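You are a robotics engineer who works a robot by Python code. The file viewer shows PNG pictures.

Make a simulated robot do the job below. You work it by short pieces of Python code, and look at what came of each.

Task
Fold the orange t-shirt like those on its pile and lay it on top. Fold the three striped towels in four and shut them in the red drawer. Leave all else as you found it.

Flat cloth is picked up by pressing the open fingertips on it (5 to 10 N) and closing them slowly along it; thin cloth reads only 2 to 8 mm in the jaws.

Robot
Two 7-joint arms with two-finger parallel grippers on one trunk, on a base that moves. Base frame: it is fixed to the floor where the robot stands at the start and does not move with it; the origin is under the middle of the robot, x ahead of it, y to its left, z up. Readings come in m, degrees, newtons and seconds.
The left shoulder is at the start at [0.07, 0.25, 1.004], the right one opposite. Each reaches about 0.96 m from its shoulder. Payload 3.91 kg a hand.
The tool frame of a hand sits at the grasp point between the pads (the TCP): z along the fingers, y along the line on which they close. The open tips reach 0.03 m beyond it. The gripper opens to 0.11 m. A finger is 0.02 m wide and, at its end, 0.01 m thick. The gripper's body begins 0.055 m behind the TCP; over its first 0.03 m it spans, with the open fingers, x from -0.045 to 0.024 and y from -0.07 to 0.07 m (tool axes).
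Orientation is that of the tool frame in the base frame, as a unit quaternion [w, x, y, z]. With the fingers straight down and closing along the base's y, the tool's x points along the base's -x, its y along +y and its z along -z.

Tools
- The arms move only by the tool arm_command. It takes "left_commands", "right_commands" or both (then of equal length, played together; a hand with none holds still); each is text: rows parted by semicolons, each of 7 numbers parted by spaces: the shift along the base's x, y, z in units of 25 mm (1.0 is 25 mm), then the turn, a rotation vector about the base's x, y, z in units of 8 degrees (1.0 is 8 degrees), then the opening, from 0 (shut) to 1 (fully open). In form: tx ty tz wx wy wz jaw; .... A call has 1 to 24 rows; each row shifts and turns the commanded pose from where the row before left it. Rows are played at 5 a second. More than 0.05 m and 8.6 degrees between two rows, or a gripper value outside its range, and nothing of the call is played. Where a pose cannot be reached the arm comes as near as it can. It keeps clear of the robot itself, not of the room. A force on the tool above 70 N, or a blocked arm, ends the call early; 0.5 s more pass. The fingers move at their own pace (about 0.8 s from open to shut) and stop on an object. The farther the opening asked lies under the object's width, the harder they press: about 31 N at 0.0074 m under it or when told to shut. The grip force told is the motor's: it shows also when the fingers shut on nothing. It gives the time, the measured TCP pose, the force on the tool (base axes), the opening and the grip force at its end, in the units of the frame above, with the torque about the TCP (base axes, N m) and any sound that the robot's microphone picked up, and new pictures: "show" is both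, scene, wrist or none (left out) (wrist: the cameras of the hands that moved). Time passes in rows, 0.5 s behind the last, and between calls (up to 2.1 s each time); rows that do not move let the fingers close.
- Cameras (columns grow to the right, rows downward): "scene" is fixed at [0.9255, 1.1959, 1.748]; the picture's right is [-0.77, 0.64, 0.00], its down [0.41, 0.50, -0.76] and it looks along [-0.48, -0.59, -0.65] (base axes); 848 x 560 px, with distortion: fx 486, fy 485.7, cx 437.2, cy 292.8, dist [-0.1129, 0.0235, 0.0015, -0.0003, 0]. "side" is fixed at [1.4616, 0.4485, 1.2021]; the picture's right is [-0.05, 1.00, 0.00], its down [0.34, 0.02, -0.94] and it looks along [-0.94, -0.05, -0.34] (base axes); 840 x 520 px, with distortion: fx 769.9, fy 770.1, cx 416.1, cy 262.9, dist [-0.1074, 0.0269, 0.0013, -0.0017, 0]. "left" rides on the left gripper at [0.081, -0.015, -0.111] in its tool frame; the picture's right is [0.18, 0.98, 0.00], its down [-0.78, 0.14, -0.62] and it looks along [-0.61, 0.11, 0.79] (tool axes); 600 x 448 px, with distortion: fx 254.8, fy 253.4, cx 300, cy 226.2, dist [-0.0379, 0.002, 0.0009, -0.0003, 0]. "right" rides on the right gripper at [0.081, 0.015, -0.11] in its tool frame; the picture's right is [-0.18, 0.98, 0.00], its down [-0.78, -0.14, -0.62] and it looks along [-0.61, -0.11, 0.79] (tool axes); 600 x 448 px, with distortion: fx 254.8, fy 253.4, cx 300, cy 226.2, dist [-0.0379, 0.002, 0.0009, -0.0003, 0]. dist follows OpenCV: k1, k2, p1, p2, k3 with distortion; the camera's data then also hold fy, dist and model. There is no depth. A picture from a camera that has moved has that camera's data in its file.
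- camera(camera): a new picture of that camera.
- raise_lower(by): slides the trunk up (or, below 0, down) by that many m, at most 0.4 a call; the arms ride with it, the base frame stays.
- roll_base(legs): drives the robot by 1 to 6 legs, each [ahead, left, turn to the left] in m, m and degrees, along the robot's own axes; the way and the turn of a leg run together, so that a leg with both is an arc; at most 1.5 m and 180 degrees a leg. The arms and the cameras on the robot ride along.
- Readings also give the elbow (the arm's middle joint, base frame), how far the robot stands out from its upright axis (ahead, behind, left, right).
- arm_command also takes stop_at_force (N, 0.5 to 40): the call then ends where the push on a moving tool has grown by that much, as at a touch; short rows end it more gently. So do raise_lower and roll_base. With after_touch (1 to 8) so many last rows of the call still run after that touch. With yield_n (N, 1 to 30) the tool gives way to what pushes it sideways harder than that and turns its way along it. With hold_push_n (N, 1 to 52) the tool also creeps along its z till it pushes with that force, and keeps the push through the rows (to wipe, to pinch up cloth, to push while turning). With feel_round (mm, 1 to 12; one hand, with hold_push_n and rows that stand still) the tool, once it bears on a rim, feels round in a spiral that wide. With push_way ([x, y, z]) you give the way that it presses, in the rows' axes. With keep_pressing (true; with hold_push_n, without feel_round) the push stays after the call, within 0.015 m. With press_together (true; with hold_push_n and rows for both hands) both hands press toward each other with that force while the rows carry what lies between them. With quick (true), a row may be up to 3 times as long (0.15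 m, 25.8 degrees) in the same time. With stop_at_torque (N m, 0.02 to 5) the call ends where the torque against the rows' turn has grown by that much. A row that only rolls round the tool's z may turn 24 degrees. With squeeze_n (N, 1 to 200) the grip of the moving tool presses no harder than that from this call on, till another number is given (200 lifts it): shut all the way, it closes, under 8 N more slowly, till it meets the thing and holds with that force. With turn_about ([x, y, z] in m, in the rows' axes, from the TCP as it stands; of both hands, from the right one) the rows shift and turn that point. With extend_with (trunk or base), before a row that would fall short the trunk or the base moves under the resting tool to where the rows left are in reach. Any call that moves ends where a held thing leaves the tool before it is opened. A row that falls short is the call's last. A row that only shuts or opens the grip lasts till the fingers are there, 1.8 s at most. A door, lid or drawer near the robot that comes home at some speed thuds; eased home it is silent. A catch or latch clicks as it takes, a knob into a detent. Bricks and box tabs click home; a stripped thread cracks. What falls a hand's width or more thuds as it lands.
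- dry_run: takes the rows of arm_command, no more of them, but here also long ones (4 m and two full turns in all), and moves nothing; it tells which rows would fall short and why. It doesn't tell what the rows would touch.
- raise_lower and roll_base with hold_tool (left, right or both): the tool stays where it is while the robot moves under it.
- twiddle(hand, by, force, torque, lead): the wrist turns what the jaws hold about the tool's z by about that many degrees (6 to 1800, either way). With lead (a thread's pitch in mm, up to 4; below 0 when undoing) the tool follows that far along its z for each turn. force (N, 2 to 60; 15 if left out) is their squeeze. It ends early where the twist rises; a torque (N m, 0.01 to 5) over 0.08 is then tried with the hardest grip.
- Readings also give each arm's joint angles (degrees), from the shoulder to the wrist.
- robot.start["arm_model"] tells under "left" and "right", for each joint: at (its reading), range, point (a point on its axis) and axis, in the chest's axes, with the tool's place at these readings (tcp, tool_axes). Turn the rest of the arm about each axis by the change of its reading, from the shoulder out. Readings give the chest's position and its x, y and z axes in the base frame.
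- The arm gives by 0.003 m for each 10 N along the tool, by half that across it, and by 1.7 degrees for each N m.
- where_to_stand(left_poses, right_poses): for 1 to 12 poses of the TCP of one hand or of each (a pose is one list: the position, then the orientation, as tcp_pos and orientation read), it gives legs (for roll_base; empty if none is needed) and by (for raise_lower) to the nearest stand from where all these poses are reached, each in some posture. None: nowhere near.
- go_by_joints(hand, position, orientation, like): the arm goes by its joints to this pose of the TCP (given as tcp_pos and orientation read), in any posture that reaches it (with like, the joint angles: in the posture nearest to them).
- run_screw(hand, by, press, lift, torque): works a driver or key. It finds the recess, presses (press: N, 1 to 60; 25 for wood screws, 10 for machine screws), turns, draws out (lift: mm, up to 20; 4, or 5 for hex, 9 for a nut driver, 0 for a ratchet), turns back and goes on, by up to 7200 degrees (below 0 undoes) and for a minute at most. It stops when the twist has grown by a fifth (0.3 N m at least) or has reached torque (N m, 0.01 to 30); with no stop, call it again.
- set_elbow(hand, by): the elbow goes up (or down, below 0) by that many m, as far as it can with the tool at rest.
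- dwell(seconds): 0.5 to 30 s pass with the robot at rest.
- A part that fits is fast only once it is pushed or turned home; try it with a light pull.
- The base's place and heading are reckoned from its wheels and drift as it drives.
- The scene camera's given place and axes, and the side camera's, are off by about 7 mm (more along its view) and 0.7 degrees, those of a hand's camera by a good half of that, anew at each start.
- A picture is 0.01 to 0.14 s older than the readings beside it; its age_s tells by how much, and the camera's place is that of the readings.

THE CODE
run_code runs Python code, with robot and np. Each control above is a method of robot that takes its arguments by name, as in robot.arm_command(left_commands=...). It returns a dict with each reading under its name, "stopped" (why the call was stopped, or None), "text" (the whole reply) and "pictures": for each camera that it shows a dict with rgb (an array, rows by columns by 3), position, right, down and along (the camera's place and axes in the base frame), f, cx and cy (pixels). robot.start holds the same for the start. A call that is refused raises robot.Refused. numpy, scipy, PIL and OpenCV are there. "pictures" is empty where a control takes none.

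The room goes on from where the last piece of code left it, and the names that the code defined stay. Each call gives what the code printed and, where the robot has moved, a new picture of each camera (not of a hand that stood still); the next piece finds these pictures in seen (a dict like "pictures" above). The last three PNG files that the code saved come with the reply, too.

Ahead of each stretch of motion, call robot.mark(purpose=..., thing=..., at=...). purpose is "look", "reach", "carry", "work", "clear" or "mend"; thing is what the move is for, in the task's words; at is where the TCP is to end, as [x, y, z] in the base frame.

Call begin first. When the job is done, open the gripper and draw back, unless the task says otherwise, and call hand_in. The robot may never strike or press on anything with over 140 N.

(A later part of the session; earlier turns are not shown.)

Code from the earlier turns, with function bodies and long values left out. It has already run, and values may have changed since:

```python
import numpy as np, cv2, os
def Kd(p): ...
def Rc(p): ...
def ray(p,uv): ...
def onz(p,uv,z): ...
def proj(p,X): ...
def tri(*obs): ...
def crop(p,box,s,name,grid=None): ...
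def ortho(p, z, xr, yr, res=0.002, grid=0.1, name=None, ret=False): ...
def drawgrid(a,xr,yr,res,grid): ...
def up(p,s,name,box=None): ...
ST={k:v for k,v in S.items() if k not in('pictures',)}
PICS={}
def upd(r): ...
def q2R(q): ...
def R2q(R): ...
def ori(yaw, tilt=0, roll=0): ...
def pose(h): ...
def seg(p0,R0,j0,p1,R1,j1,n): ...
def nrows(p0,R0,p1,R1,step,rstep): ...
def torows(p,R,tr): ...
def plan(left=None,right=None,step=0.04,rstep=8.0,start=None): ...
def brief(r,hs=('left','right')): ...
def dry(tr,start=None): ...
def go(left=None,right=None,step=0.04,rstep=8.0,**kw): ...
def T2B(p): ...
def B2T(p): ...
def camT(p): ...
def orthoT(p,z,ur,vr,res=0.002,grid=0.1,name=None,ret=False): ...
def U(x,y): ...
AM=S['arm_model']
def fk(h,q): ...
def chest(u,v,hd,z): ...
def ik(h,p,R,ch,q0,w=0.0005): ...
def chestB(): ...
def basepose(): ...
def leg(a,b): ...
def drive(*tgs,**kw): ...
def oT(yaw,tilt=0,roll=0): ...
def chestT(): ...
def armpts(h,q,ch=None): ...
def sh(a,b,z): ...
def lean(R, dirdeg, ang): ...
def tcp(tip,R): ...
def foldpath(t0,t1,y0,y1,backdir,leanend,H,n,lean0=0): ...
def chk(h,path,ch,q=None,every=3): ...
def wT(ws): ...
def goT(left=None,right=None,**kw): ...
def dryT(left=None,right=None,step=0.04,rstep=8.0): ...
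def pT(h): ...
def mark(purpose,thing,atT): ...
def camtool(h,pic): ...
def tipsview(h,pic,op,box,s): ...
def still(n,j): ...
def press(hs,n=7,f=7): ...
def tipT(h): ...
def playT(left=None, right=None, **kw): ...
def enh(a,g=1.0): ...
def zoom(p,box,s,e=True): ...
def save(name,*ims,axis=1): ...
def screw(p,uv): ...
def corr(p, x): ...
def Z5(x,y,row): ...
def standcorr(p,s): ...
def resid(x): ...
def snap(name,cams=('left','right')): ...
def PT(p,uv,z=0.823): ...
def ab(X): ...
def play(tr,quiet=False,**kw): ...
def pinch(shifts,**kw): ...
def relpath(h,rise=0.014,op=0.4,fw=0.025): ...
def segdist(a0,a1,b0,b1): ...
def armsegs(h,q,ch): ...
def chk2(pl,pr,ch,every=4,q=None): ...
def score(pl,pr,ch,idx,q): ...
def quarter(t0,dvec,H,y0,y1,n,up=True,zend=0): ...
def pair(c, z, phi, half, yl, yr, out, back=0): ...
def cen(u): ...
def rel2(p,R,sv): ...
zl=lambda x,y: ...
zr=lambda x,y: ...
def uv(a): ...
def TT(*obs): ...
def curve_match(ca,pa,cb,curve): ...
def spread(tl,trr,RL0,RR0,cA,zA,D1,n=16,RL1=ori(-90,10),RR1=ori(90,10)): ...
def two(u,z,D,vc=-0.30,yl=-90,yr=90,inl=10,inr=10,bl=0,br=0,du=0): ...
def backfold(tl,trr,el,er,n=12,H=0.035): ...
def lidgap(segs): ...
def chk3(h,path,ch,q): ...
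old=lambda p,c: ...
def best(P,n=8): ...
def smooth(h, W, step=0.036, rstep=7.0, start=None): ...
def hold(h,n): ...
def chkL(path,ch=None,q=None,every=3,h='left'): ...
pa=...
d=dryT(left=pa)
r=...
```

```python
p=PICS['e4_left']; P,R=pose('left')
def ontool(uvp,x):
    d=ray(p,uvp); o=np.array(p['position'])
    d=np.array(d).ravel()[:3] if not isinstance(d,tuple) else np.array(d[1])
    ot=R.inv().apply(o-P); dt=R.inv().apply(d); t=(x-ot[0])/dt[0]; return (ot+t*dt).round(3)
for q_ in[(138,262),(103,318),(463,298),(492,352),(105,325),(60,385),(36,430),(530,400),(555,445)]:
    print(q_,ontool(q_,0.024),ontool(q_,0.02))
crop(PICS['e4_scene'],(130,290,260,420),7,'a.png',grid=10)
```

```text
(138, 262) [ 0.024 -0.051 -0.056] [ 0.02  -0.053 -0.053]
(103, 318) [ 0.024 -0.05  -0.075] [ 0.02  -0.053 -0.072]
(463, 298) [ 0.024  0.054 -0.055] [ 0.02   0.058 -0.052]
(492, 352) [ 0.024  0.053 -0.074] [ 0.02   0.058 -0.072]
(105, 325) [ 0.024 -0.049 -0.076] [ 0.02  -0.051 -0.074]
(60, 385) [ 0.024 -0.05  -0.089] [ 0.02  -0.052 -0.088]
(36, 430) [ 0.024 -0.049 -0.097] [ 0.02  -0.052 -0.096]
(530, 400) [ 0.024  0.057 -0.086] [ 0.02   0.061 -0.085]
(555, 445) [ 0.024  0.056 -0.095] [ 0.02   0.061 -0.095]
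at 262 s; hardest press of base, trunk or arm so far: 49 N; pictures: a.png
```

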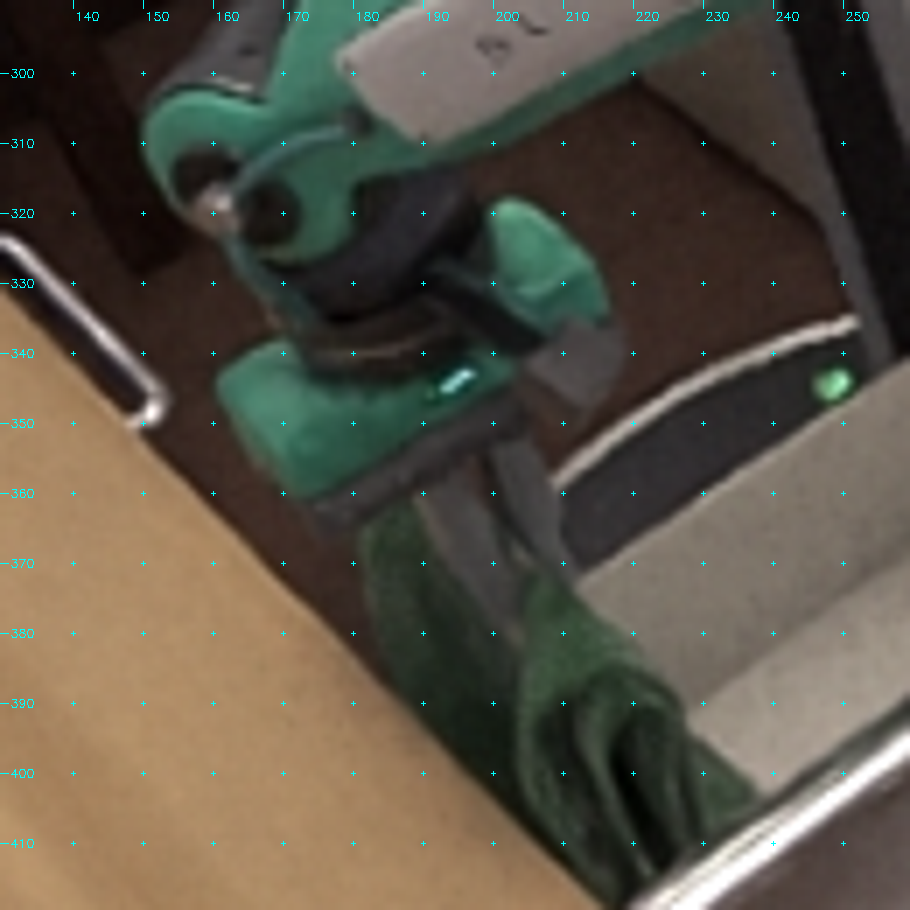

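```python
def layin(z0,u0=0.925,u1=0.74,v=0.099,L=0.183):
    W=[]
    for (f,g,ln) in[(0,1,0),(0.16,0.92,3),(0.41,0.70,8),(0.73,0.34,10),(1,0,6)]:
        R=lean(ori(-90),0,ln); W.append((tcp([u0+(u1-u0)*f,v,z0+0.019+(L-0.019)*g],R),R,0))
    return W
pa=smooth('left',layin(0.642),step=0.02)
d=dryT(left=pa); print(len(pa),d['text'][:100])
mark('carry','green striped towel',pa[-1][0])
r=playT(left=pa,stop_at_force=None) if False else playT(left=pa)
snap('e5',('left','right','scene','side'))
save('a.png',zoom(PICS['e5_left'],(100,0,600,300),2.2))
save('b.png',zoom(PICS['e5_scene'],(160,290,340,440),5))
```

```text
every row is in reach
15 every row is in reach
t 267.3 chest z 1.3382 []
  left T=[0.7363 0.099  0.6903] err=[-0.0005 -0.0001 -0.0005] 0.4deg F=[0.1, 0.1, 0.7] open=0.0087 elbowT=[0.73 0.32 1.18] q=[  0.  69. -92. 109. -13. -40.  11.]
at 267 s; hardest press of base, trunk or arm so far: 49 N; pictures: scene, left, side, a.png, b.png
```

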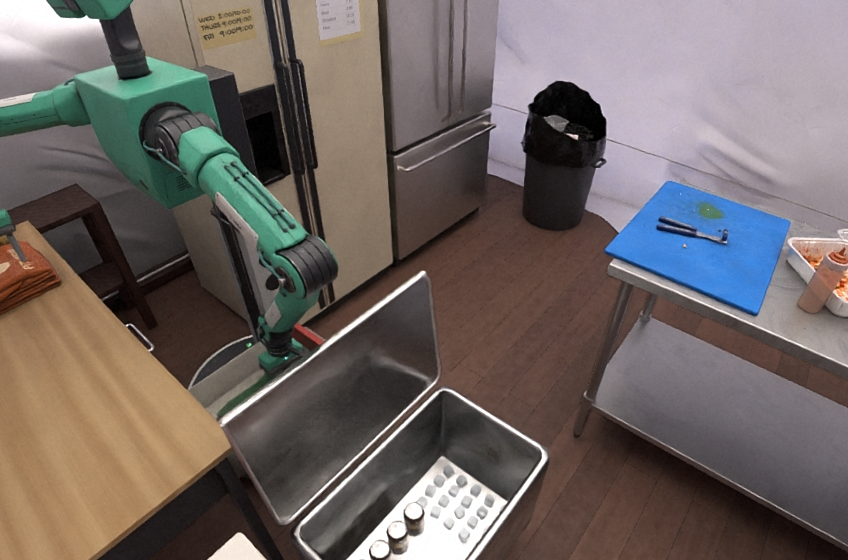

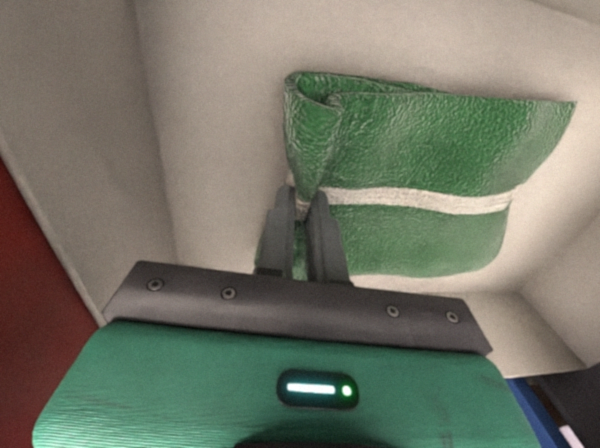

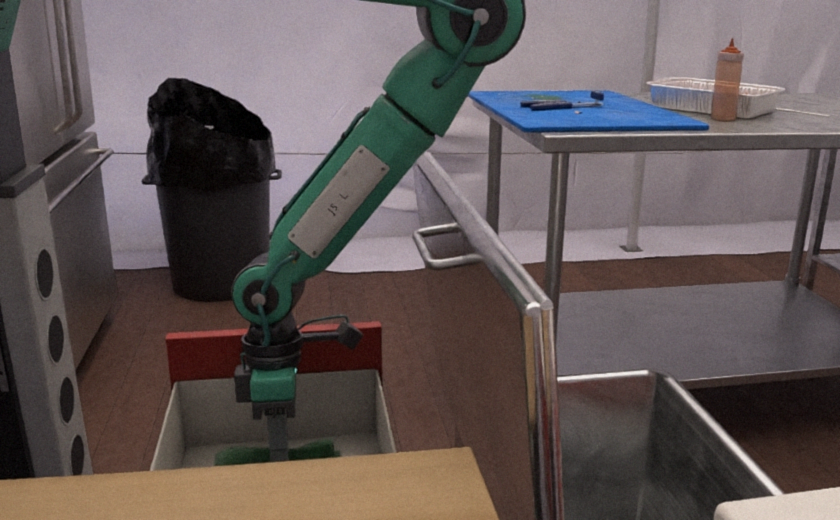

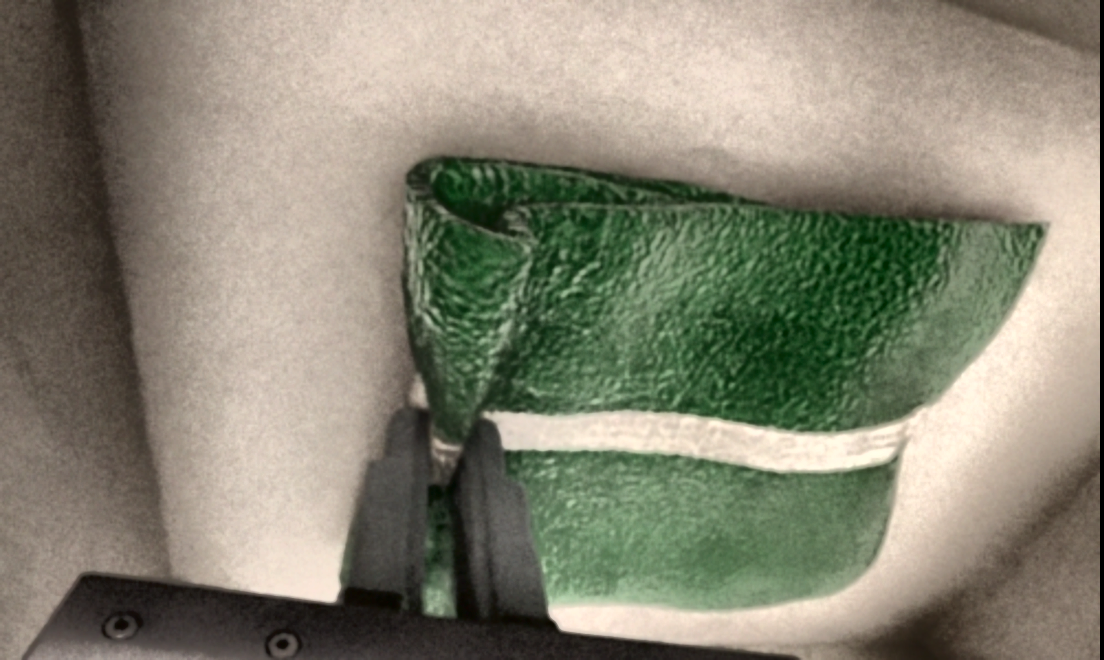

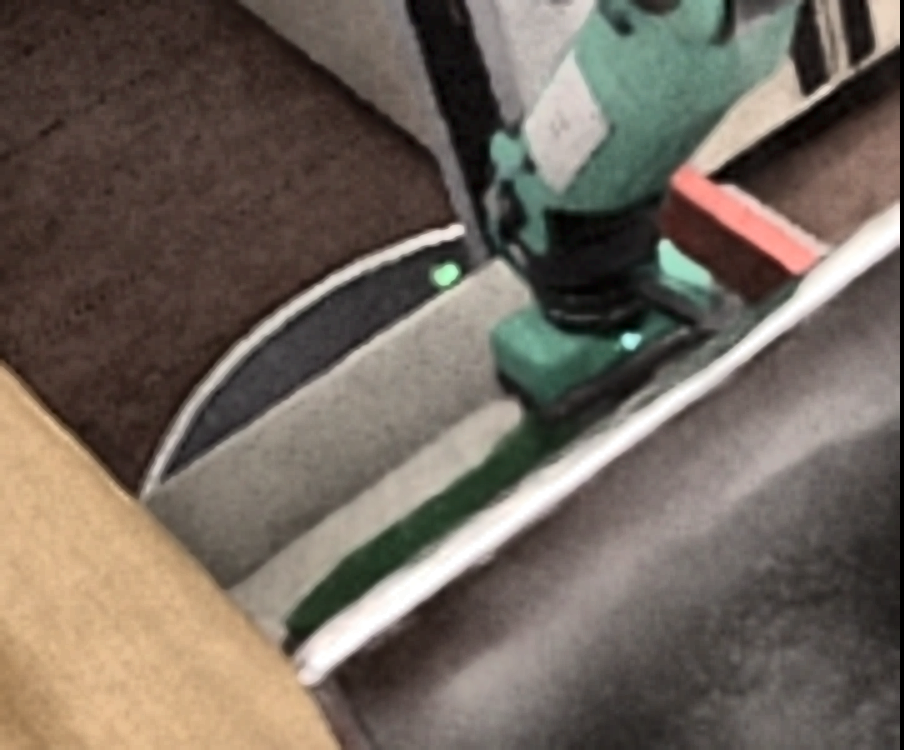

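```python
t0=tipT('left')
def rel_in(t0):
    W=[]
    for du,dz,ln,j in[(-0.004,0,4,0.15),(-0.010,0,2,0.27),(-0.016,0,-1,0.38),(-0.026,0.003,-5,0.42),(-0.036,0.010,-9,0.42),(-0.042,0.025,-11,0.42),(-0.036,0.05,-9,0.42)]:
        R=lean(ori(-90),0,ln); W.append((tcp(t0+[du,0,dz],R),R,j))
    return W
pa=rel_in(t0); pa+=smooth('left',[((0.76,0.099,0.78),ori(-90),0.42),((0.82,0.099,0.82),ori(-90),0.42)],start=pa[-1],step=0.03)
mark('clear','green striped towel',pa[-1][0])
r=playT(left=pa)
snap('e6',('left','right','scene','side'))
save('a.png',zoom(PICS['e6_left'],(100,0,500,300),2.8))
orthoT(PICS['e6_left'],0.655,(0.62,1.02),(-0.06,0.26),0.0005,0.05,'b.png');
```

```text
t 270.3 chest z 1.3382 []
  left T=[0.8205 0.0994 0.8201] err=[0.0004 0.0005 0.0001] 0.4deg F=[0.0, -0.6, -0.2] open=0.0467 elbowT=[0.75 0.35 1.28] q=[ 16.  84. -91. 129.  21. -47. -15.]
at 270 s; hardest press of base, trunk or arm so far: 49 N; pictures: scene, left, side, a.png, b.png
```

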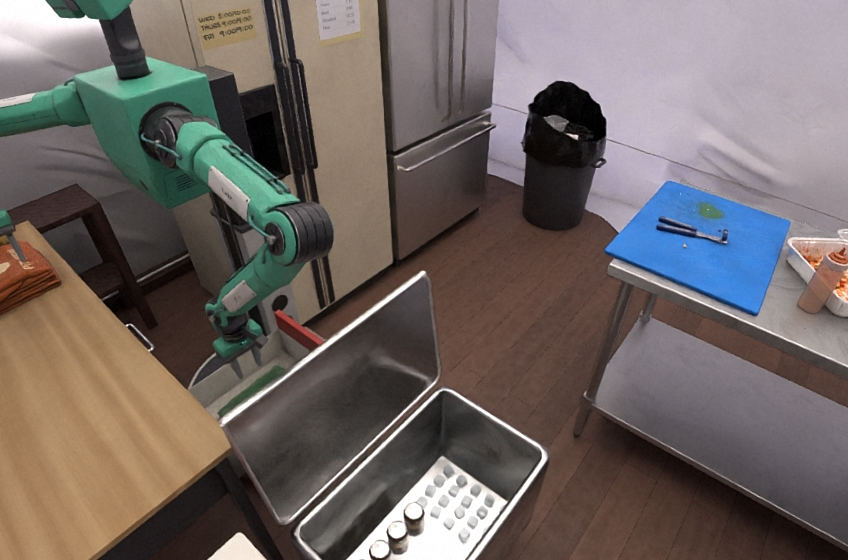

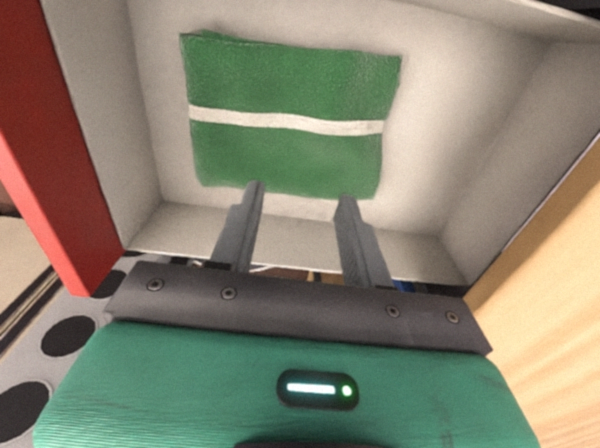

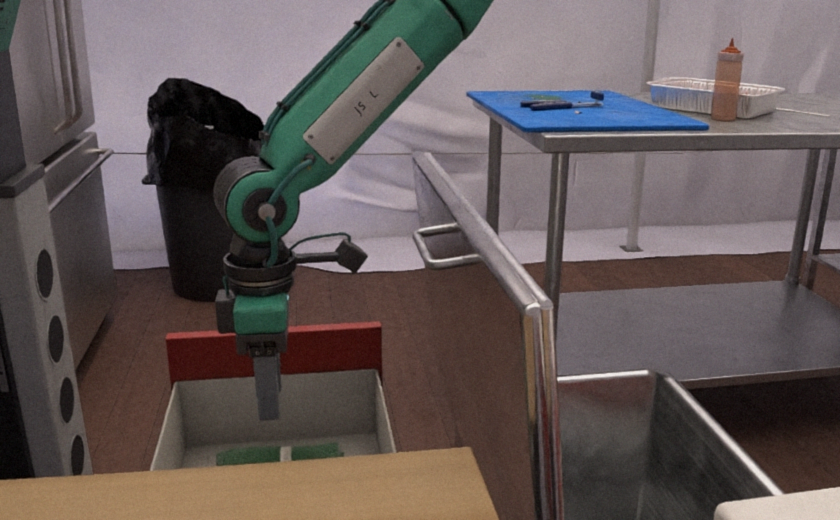

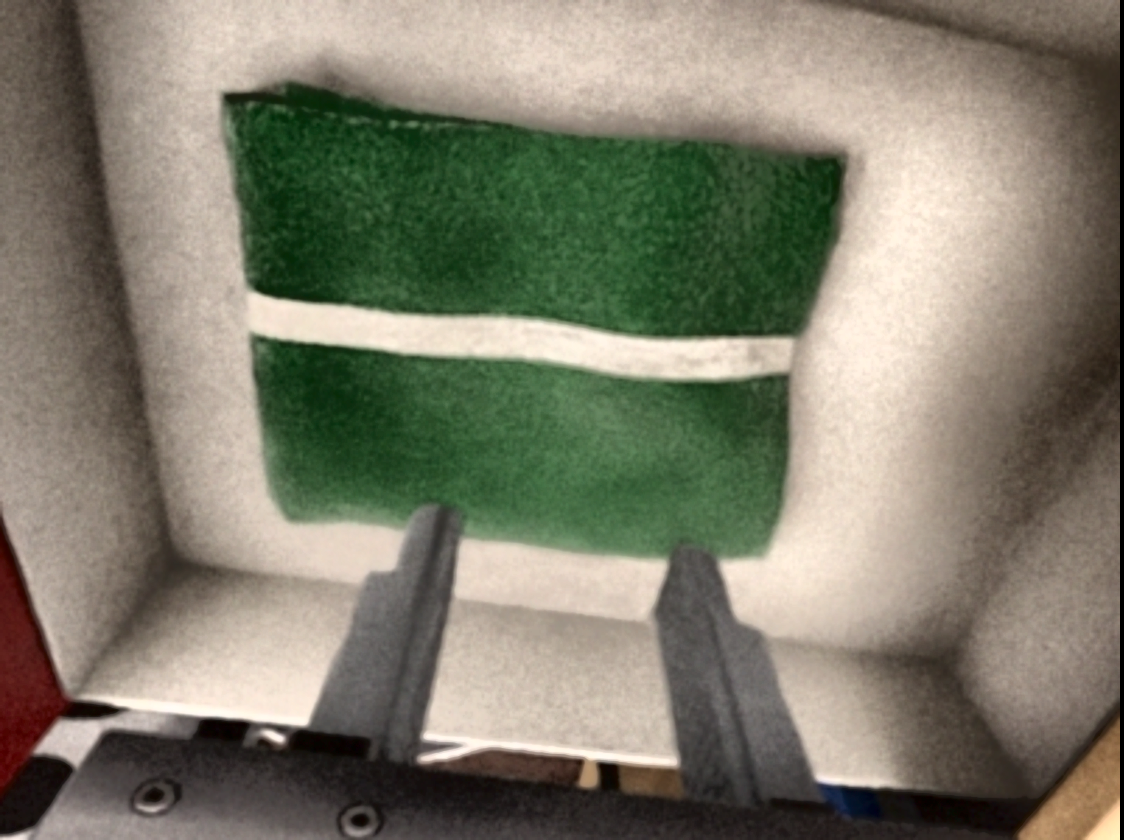

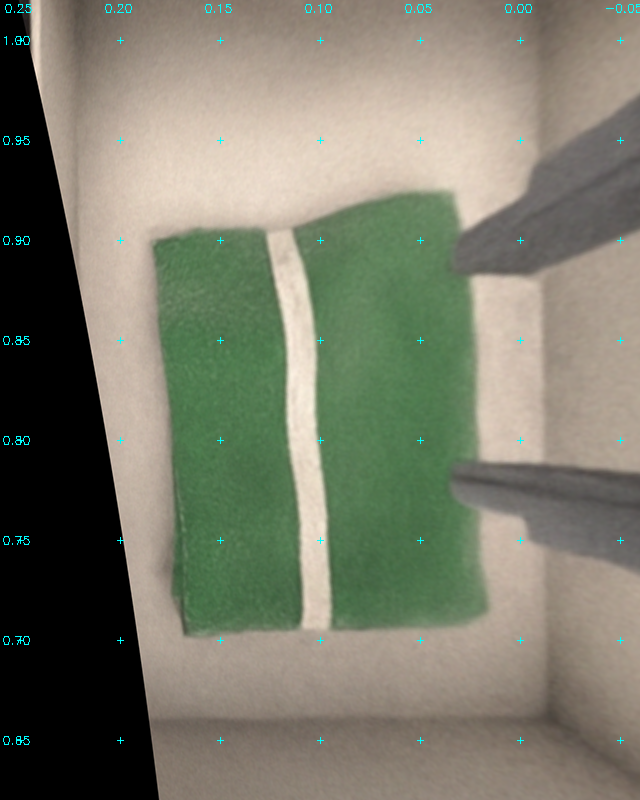

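```python
def stripe_v(p,z,us,vr=(0.05,0.15)):
    out=[]
    vs=np.arange(vr[0],vr[1],0.0003)
    for u_ in us:
        P=np.array([T2B([u_,v_,z]) for v_ in vs]); q=proj(p,P).astype(np.float32)
        c=cv2.remap(p['rgb'],q[:,0][None],q[:,1][None],cv2.INTER_LINEAR)[0].astype(float)
        w=np.clip((c[:,0]-110)/60,0,1); out.append((w@vs)/max(w.sum(),1e-6))
    return np.array(out)
us=np.arange(0.77,0.905,0.01); zs=np.arange(0.64,0.70,0.001)
D=np.array([stripe_v(PICS['e5_left'],z,us)-stripe_v(PICS['e6_left'],z,us) for z in zs])
for i,u_ in enumerate(us): k=np.argmin(abs(D[:,i])); print(round(u_,2),round(zs[k],3),round(D[k,i],4))
a=orthoT(PICS['e5_left'],0.655,(0.68,0.96),(-0.02,0.22),0.0005,0.05)
b=orthoT(PICS['e6_left'],0.655,(0.68,0.96),(-0.02,0.22),0.0005,0.05)
c=orthoT(PICS['e6_scene'],0.655,(0.68,0.96),(-0.02,0.22),0.0005,0.05)
save('a.png',enh(a),enh(b),c)
save('b.png',zoom(PICS['e5_left'],(270,50,600,170),4.5),zoom(PICS['e6_left'],(160,10,420,100),5.7),axis=0)
```

```text
0.77 0.664 0.0
0.78 0.661 0.0005
0.79 0.677 -0.0
0.8 0.666 0.0001
0.81 0.673 -0.0
0.82 0.666 -0.0017
0.83 0.668 -0.0028
0.84 0.668 -0.0021
0.85 0.669 -0.0038
0.86 0.665 -0.0065
0.87 0.66 -0.0069
0.88 0.671 -0.007
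0.89 0.664 -0.006
0.9 0.657 -0.0061
at 270 s; hardest press of base, trunk or arm so far: 49 N; pictures: a.png, b.png
```

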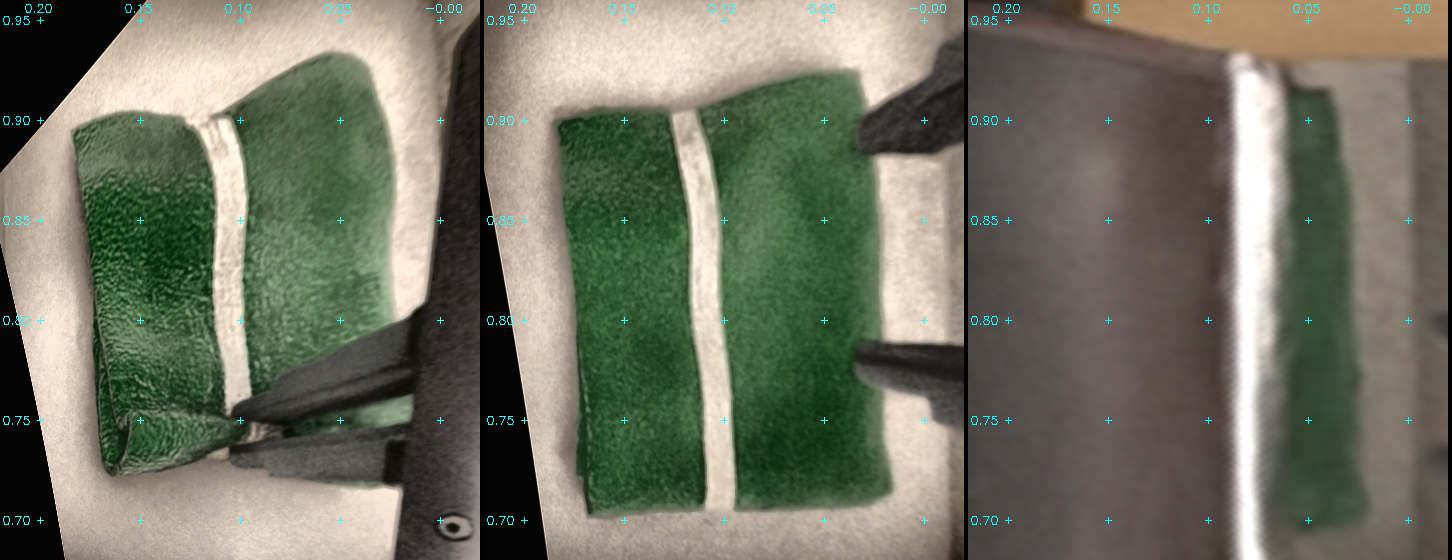

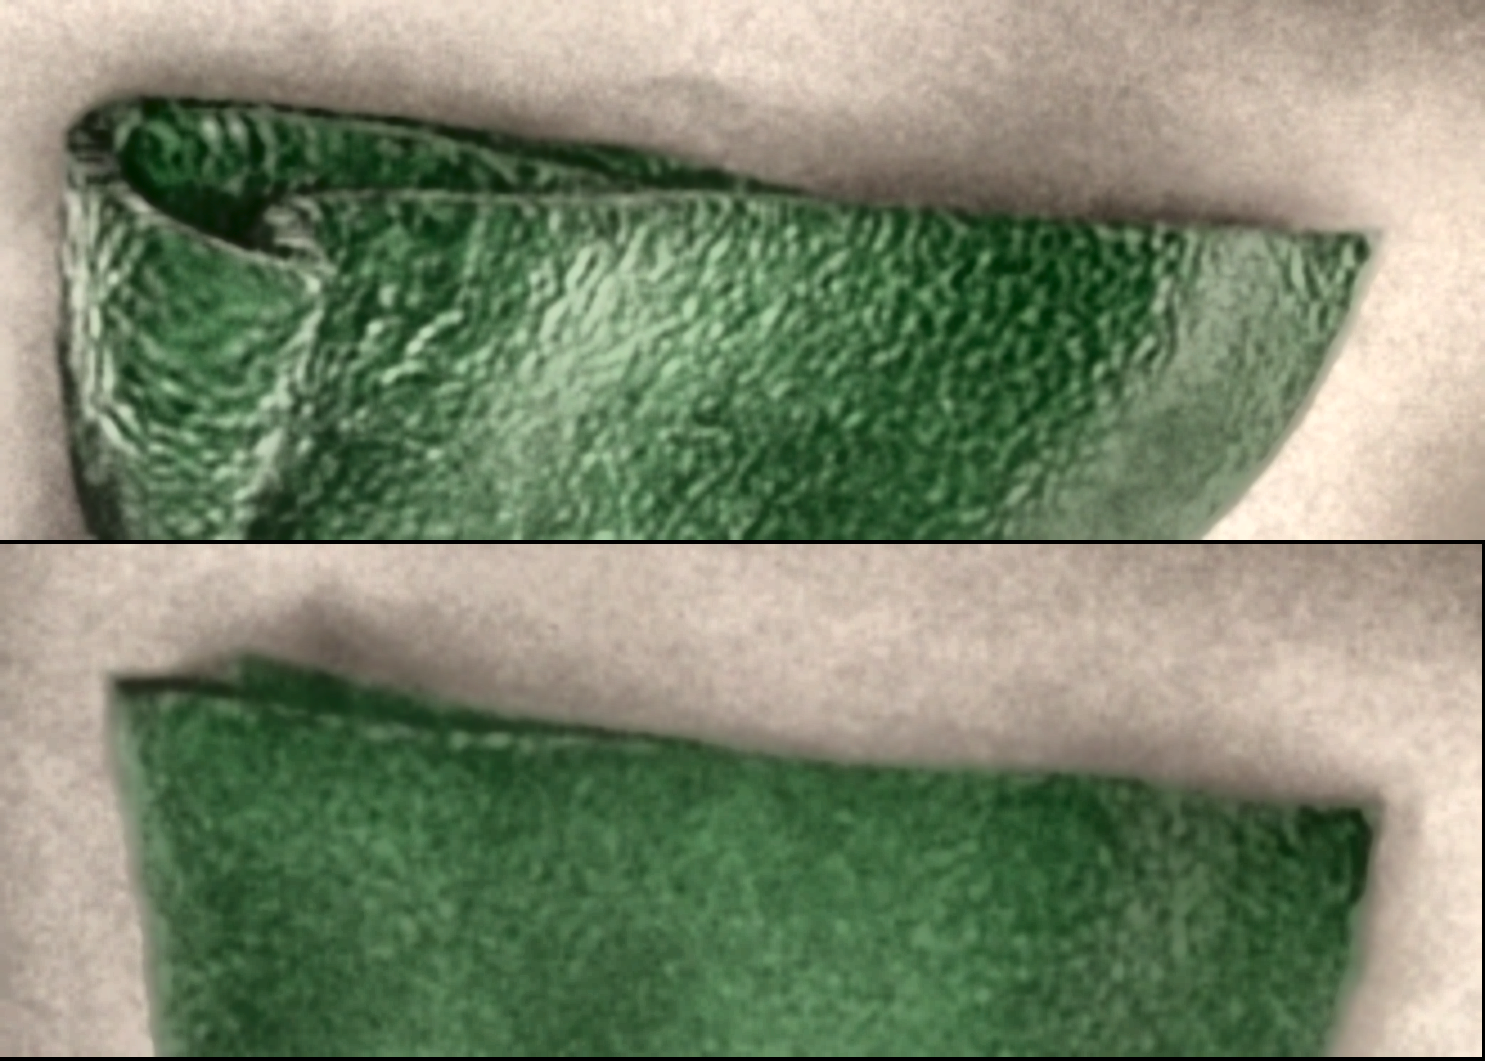

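```python
A,B=PICS['e5_left'],PICS['e6_left']
save('a.png',zoom(A,(440,60,600,320),4),zoom(B,(330,30,490,290),4))
print('far-left corner',TT((A,(576,101.5)),(B,(402,56.5))))
print('stripe end',TT((A,(512,197)),(B,(383.5,127))))
print('floor back-right',TT((A,(520,292)),(B,(443,237))))
print('wall top back-right',TT((A,(588,370)),(B,(467,286))))
def edge_v(p,z,u_,v0,v1):
    vs=np.linspace(v0,v1,200); P=np.array([T2B([u_,v_,z]) for v_ in vs]); q=proj(p,P).astype(np.float32)
    c=cv2.remap(cv2.GaussianBlur(p['rgb'],(0,0),0.7),q[:,0][None],q[:,1][None],cv2.INTER_LINEAR)[0].astype(float)
    g=c[:,1]-(c[:,0]+c[:,2])/2; return vs,g,c[:,0]
def stripe2(p,z,u_):
    vs,g,rr=edge_v(p,z,u_,0.07,0.145); t=(rr.max()+np.median(rr))/2; return vs[rr>t].mean()
for u_ in np.arange(0.77,0.90,0.01):
    zs=np.arange(0.64,0.69,0.002); dd=np.array([stripe2(A,z,u_)-stripe2(B,z,u_) for z in zs]); k=np.polyfit(zs,dd,1); print(round(u_,2),round(-k[1]/k[0],3))
```

```text
far-left corner (array([0.9023, 0.184 , 0.6491]), [0.0002, 0.0002])
stripe end (array([0.9073, 0.1168, 0.6502]), [0.0025, 0.0025])
floor back-right (array([ 1.0693, -0.0313,  0.6263]), [0.0015, 0.0015])
wall top back-right (array([ 1.0476, -0.0214,  0.7319]), [0.0006, 0.0006])
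0.77 0.663
0.78 0.663
0.79 0.664
0.8 0.665
0.81 0.667
0.82 0.669
0.83 0.67
0.84 0.67
0.85 0.669
0.86 0.667
0.87 0.668
0.88 0.669
0.89 0.714
at 270 s; hardest press of base, trunk or arm so far: 49 N; pictures: a.png
```

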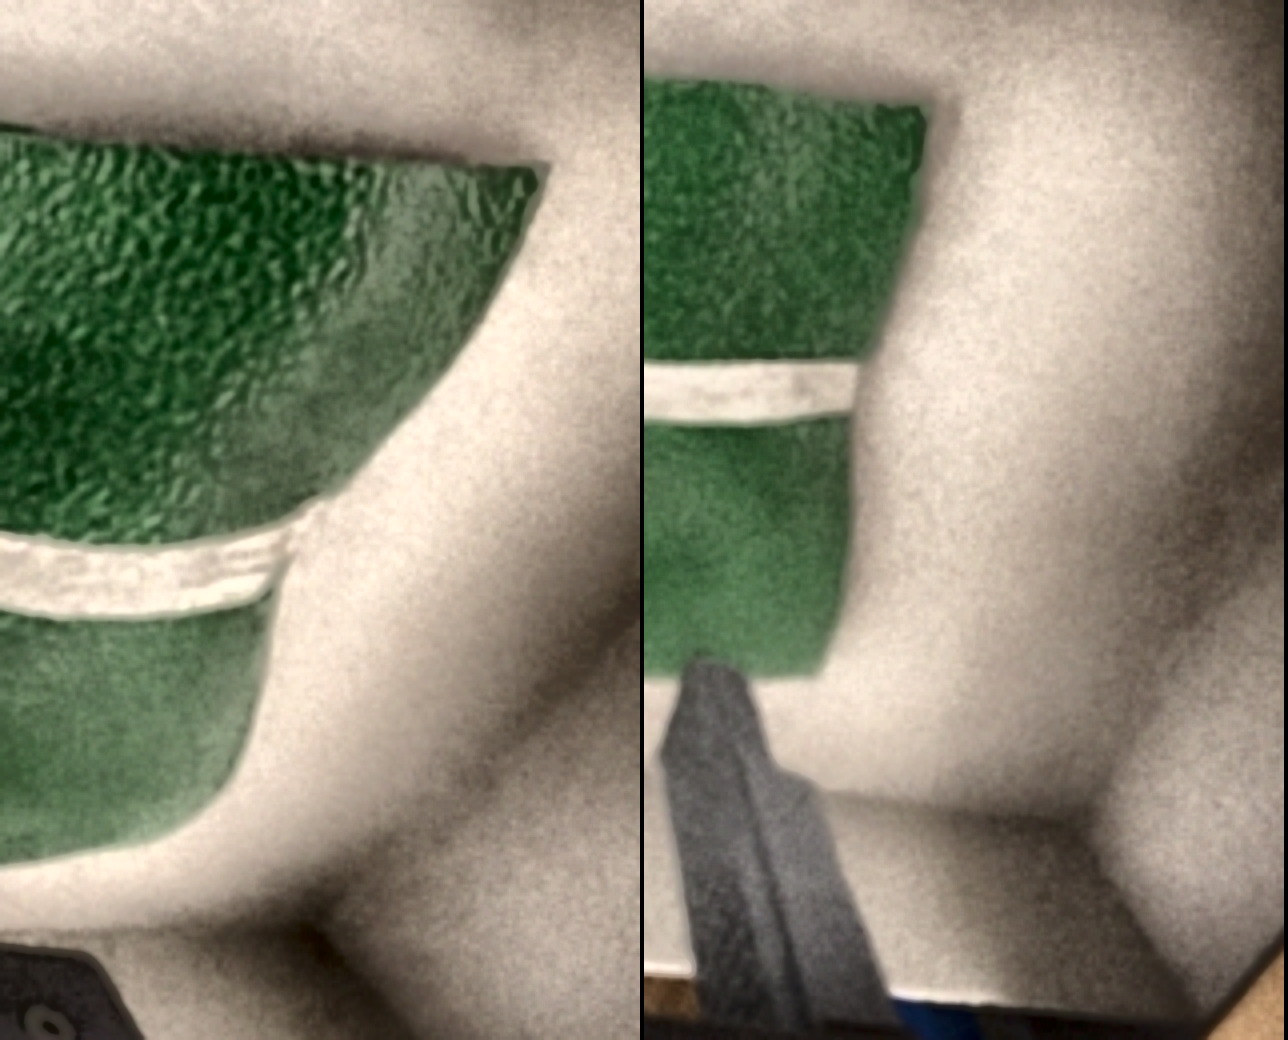

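```python
mark('work','green striped towel',(0.855,0.125,0.685))
r=playT(left=smooth('left',[((0.855,0.125,0.73),ori(-90),0.42),((0.855,0.125,0.702),ori(-90),0.42)],step=0.03))
M0=np.array(r['left_moment']); F0=np.array(r['left_contact_force'])
r=press(['left'],n=9,f=6)
print(pT('left')[0],'dF',B2T(np.array(r['left_contact_force'])-F0),'dM',B2T(np.array(r['left_moment'])-M0))
snap('e7',('left',))
save('a.png',zoom(PICS['e7_left'],(0,0,600,300),2.2))
```

```text
t 271.7 chest z 1.3391 []
  left T=[0.8543 0.125  0.7017] err=[-0.0006 -0.0002 -0.0003] 0.3deg F=[0.0, -0.6, -0.2] open=0.0467 elbowT=[0.77 0.32 1.19] q=[ 18.  71. -93. 106.  25. -38. -19.]
t=274.0 stopped=None
  left: p=[0.8146, 0.2872, 0.6866] F=[0.0, -0.6, 0.0] open=0.0467 grip=0.0 elbow=[0.7, 0.4619, 1.1832] q=[17.2, 68.9, -92.7, 103.7, 24.8, -37.3, -19.1]
[0.8547 0.125  0.6866] dF [0.  0.  0.2] dM [0.0019 0.0098 0.01  ]
at 274 s; hardest press of base, trunk or arm so far: 49 N; pictures: scene, left, side, a.png
```

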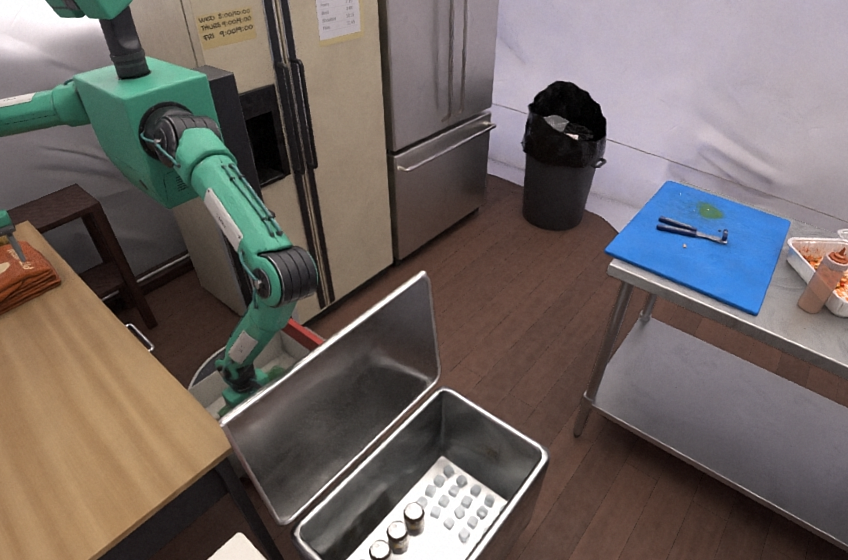

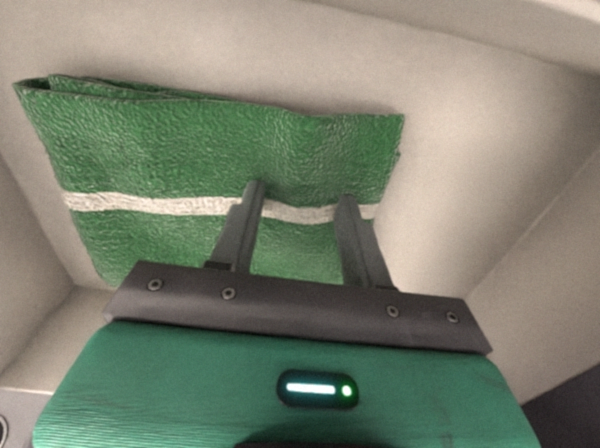

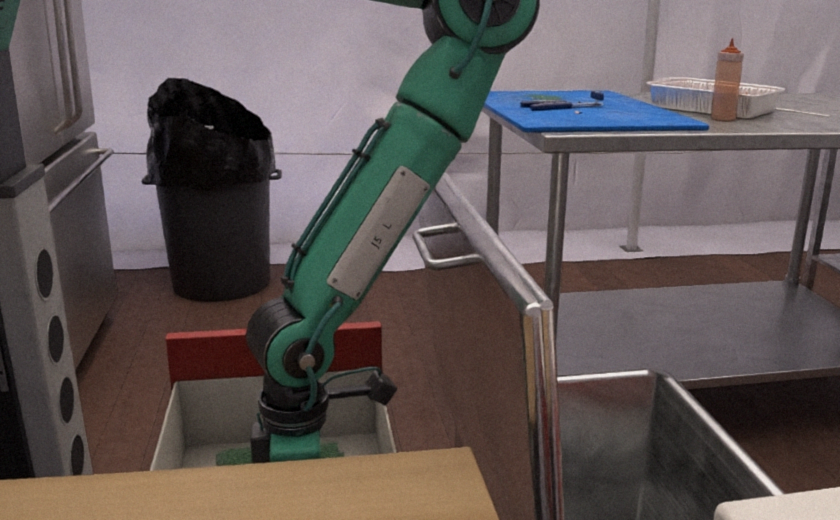

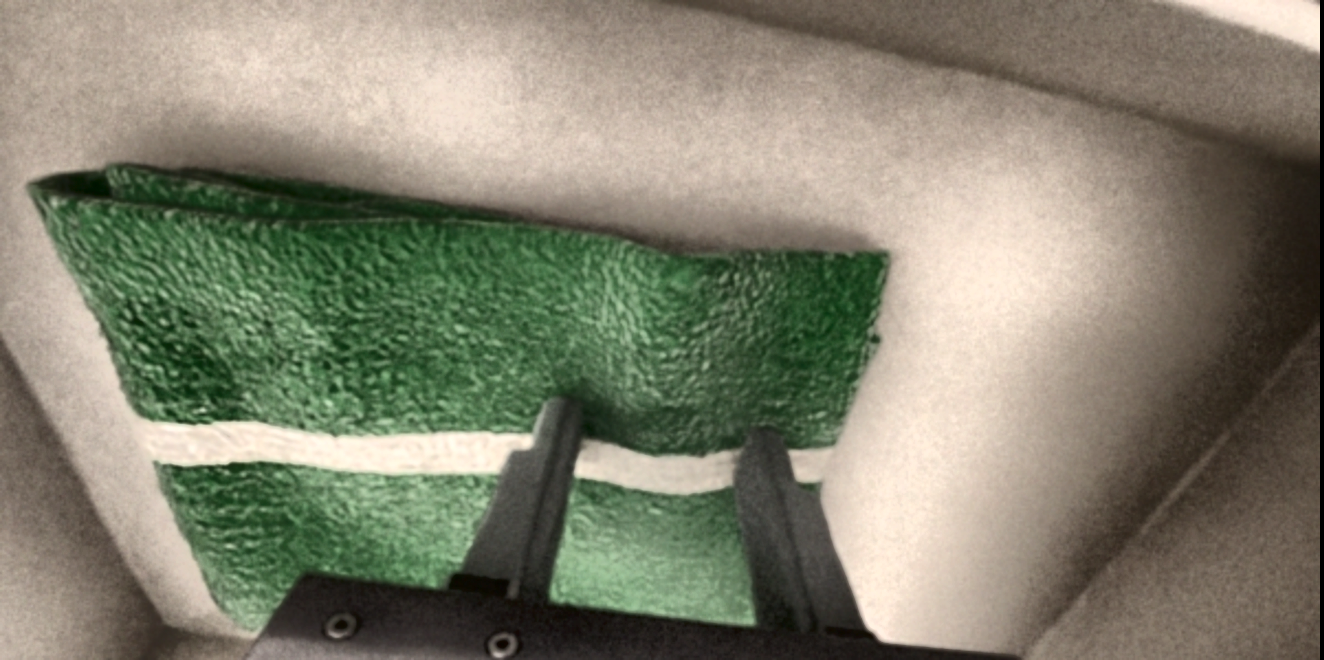

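```python
r=press(['left'],n=9,f=6)
print(pT('left')[0],'dF',B2T(np.array(r['left_contact_force'])-F0),'dM',B2T(np.array(r['left_moment'])-M0))
snap('e8',('left',))
save('a.png',zoom(PICS['e8_left'],(180,70,460,290),4.5))
print(PT(PICS['e8_left'],(399,153),0.645))
```

```text
t=276.2 stopped=None
  left: p=[0.8147, 0.2868, 0.6803] F=[-0.3, 0.0, 4.6] open=0.0466 grip=0.0 elbow=[0.7011, 0.46, 1.178] q=[17.1, 68.0, -92.7, 102.5, 24.9, -36.9, -19.3]
[0.8547 0.1246 0.6803] dF [-0.1789  0.6465  4.8   ] dM [0.0293 0.0452 0.    ]
[0.9077 0.1637 0.645 ]
at 276 s; hardest press of base, trunk or arm so far: 49 N; pictures: scene, left, side, a.png
```

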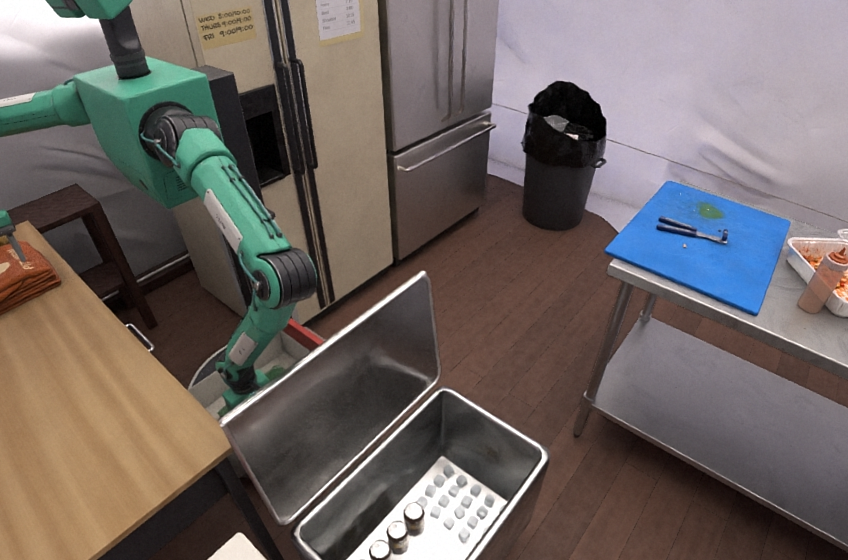

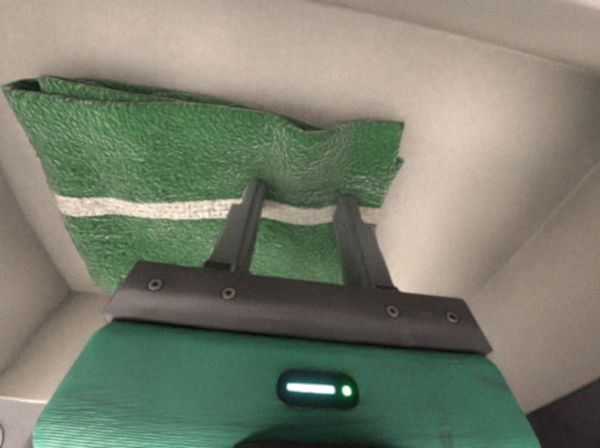

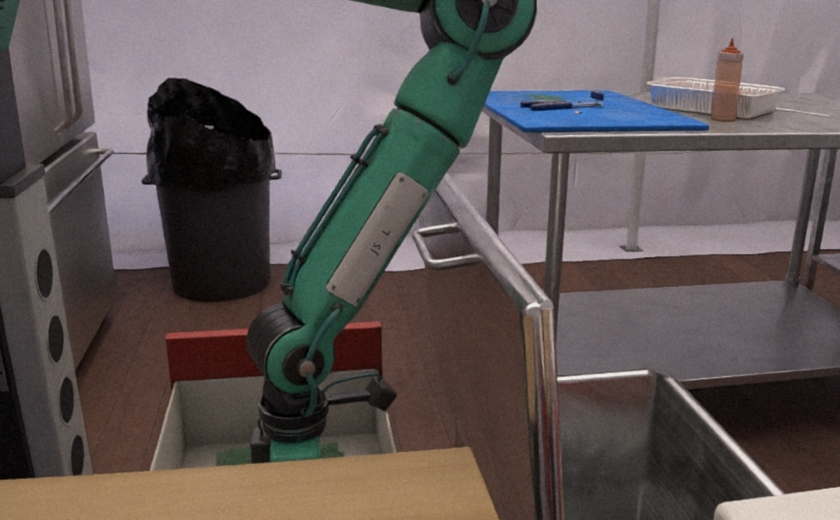

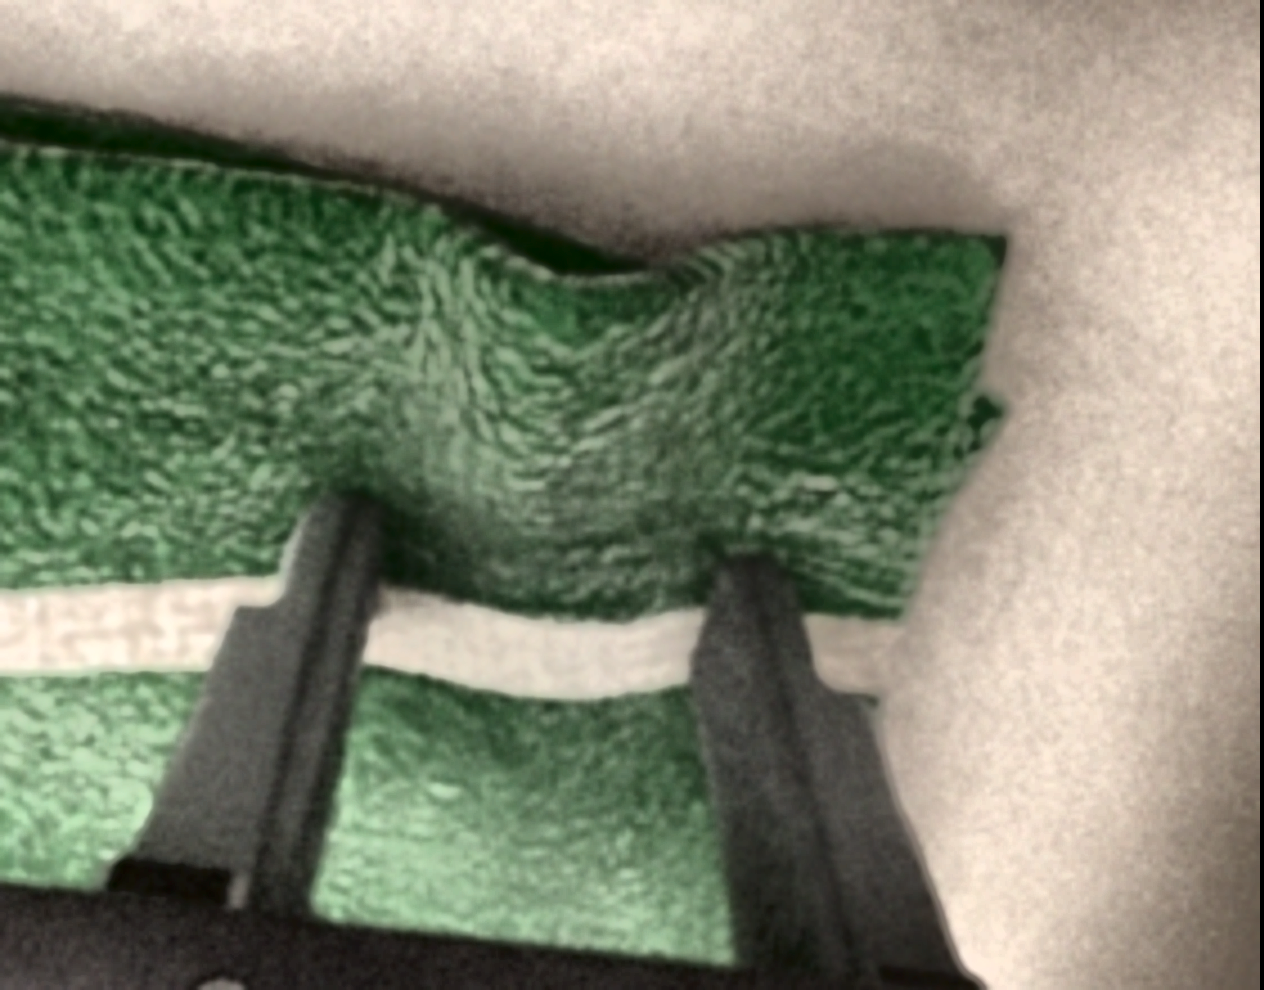

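```python
print(ST['trunk travel left (down, up)'],np.array(AM['right']['range']).T)
qr=np.array(ST['right_joint angles'])
for cz in(1.338,1.25,1.40):
    ch=chest(0.659,-0.297,0.1,cz); print('chest',cz); q=qr
    for p,R in[((1.18,-1.06,1.04),lean(ori(100),-60,20)),((1.23,-1.14,0.87),lean(ori(90),-50,15)),((1.23,-1.14,0.87),ori(90)),((1.22,-1.18,0.86),ori(45)),((1.12,-1.15,0.86),ori(90)),((1.2,-1.05,1.40),ori(90)),((1.26,-0.50,1.41),ori(90))]:
        q,e,er,el=ik('right',p,R,ch,q,0.002); print(' ',p,round(e,3),round(er),q.round(0),el.round(2))
print([(k,B2T(PICS[k]['position']).round(2)) for k in PICS if k[0] in 'gs' and k.endswith(('left','right'))])
```

```text
[-0.774, 0.166] [[ -66.  -23. -147.    2. -164. -115. -172.]
 [ 170.  147.  147.  144.  164.  115.  172.]]
chest 1.338
  (1.18, -1.06, 1.04) 0.0 0 [  83.   83. -100.   76.   75.  -62. -100.] [ 0.8  -0.94  1.33]
  (1.23, -1.14, 0.87) 0.007 1 [  57.   48.  -78.    6.  100.  -51. -136.] [ 0.97 -0.83  1.19]
  (1.23, -1.14, 0.87) 0.031 8 [  59.   49.  -80.    6.  101.  -61. -137.] [ 0.97 -0.83  1.2 ]
  (1.22, -1.18, 0.86) 0.048 11 [ 57.  51. -78.   6. 102. -57. -94.] [ 0.96 -0.84  1.2 ]
  (1.12, -1.15, 0.86) 0.002 1 [  52.   54.  -76.    6.  105.  -67. -144.] [ 0.93 -0.86  1.19]
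  (1.2, -1.05, 1.4) 0.0 0 [ 124.   63. -103.   41.   86. -113. -114.] [ 0.9  -0.89  1.45]
  (1.26, -0.5, 1.41) 0.0 0 [ 122.   36. -100.   86.  115. -102.  -40.] [ 1.01 -0.76  1.52]
chest 1.25
  (1.18, -1.06, 1.04) 0.0 0 [  89.   85.  -94.   79.   74.  -74. -103.] [ 0.78 -0.94  1.25]
  (1.23, -1.14, 0.87) 0.0 0 [  65.   62.  -86.   30.   95.  -57. -122.] [ 0.92 -0.89  1.17]
  (1.23, -1.14, 0.87) 0.016 4 [  68.   51.  -83.    6.   99.  -71. -137.] [ 0.98 -0.84  1.15]
  (1.22, -1.18, 0.86) 0.031 8 [ 66.  53. -83.   6. 100. -67. -94.] [ 0.97 -0.85  1.15]
  (1.12, -1.15, 0.86) 0.0 0 [  59.   71.  -83.   35.  103.  -70. -129.] [ 0.86 -0.92  1.18]
  (1.2, -1.05, 1.4) 0.0 0 [ 134.   46. -142.   16.  114. -113. -129.] [ 0.95 -0.82  1.44]
  (1.26, -0.5, 1.41) 0.0 0 [ 147.   23. -134.   75.  142.  -94.  -57.] [ 0.94 -0.69  1.56]
chest 1.4
  (1.18, -1.06, 1.04) 0.0 0 [  77.   80. -104.   72.   77.  -53.  -98.] [ 0.82 -0.93  1.38]
  (1.23, -1.14, 0.87) 0.024 5 [  52.   46.  -82.    6.  107.  -43. -136.] [ 0.96 -0.82  1.22]
  (1.23, -1.14, 0.87) 0.047 10 [  54.   47.  -84.    6.  109.  -54. -136.] [ 0.96 -0.82  1.23]
  (1.22, -1.18, 0.86) 0.065 14 [ 52.  49. -83.   6. 110. -50. -94.] [ 0.95 -0.83  1.23]
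  (1.12, -1.15, 0.86) 0.017 4 [  46.   52.  -79.    6.  113.  -58. -144.] [ 0.92 -0.85  1.22]
  (1.2, -1.05, 1.4) 0.0 0 [ 106.   69.  -80.   50.   78. -113. -111.] [ 0.89 -0.91  1.45]
  (1.26, -0.5, 1.41) 0.0 0 [ 103.   38.  -80.   91.  101. -108.  -34.] [ 1.05 -0.78  1.48]
[('g1_left', array([1.17, 0.01, 1.08])), ('g1_right', array([ 1.38, -1.15,  1.03])), ('g2_right', array([ 1.4 , -1.16,  0.96])), ('g3_left', array([1.17, 0.01, 1.19])), ('g3_right', array([ 1.24, -0.58,  1.52])), ('g3b_left', array([1.17, 0.01, 1.19])), ('g3b_right', array([ 1.24, -0.58,  1.52])), ('s0_left', array([1.17, 0.01, 1.19])), ('s0_right', array([ 1.24, -0.58,  1.52])), ('s1_left', array([1.17, 0.01, 1.19])), ('s1_right', array([ 1.24, -0.58,  1.52])), ('s2_left', array([1.17, 0.01, 1.19])), ('s2_right', array([ 1.24, -0.58,  1.52])), ('s3_left', array([1.17, 0.01, 1.19])), ('s3_right', array([ 1.24, -0.58,  1.52])), ('s4_left', array([1.17, 0.01, 1.19])), ('s4_right', array([ 1.24, -0.58,  1.52])), ('s5_left', array([1.17, 0.01, 1.19])), ('s5_right', array([ 1.24, -0.58,  1.52])), ('s6_left', array([1.17, 0.01, 1.19])), ('s6_right', array([ 1.24, -0.58,  1.52])), ('s7_left', array([1.17, 0.01, 1.19])), ('s7_right', array([ 1.24, -0.58,  1.52])), ('g4_left', array([ 1.03, -0.3 ,  0.99])), ('g4_right', array([ 1.24, -0.58,  1.52])), ('g5_left', array([ 1.09, -0.34,  0.98])), ('g5_right', array([ 1.24, -0.58,  1.52])), ('g6_left', array([ 1.09, -0.34,  0.98])), ('g6_right', array([ 1.24, -0.58,  1.52])), ('g7_left', array([ 1.27, -0.03,  1.42])), ('g7_right', array([ 1.26, -0.57,  1.42])), ('g8_left', array([ 1.39, -0.02,  1.07])), ('g8_right', array([ 1.39, -0.58,  1.07])), ('g9_left', array([ 1.17, -0.03,  0.93])), ('g9_right', array([ 1.3 , -0.57,  0.96])), ('g10_left', array([ 1.17, -0.03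,  1.09])), ('g10_right', array([ 1.27, -0.54,  1.09]))]
at 276 s; hardest press of base, trunk or arm so far: 49 N; pictures: none, as the robot has not moved
```

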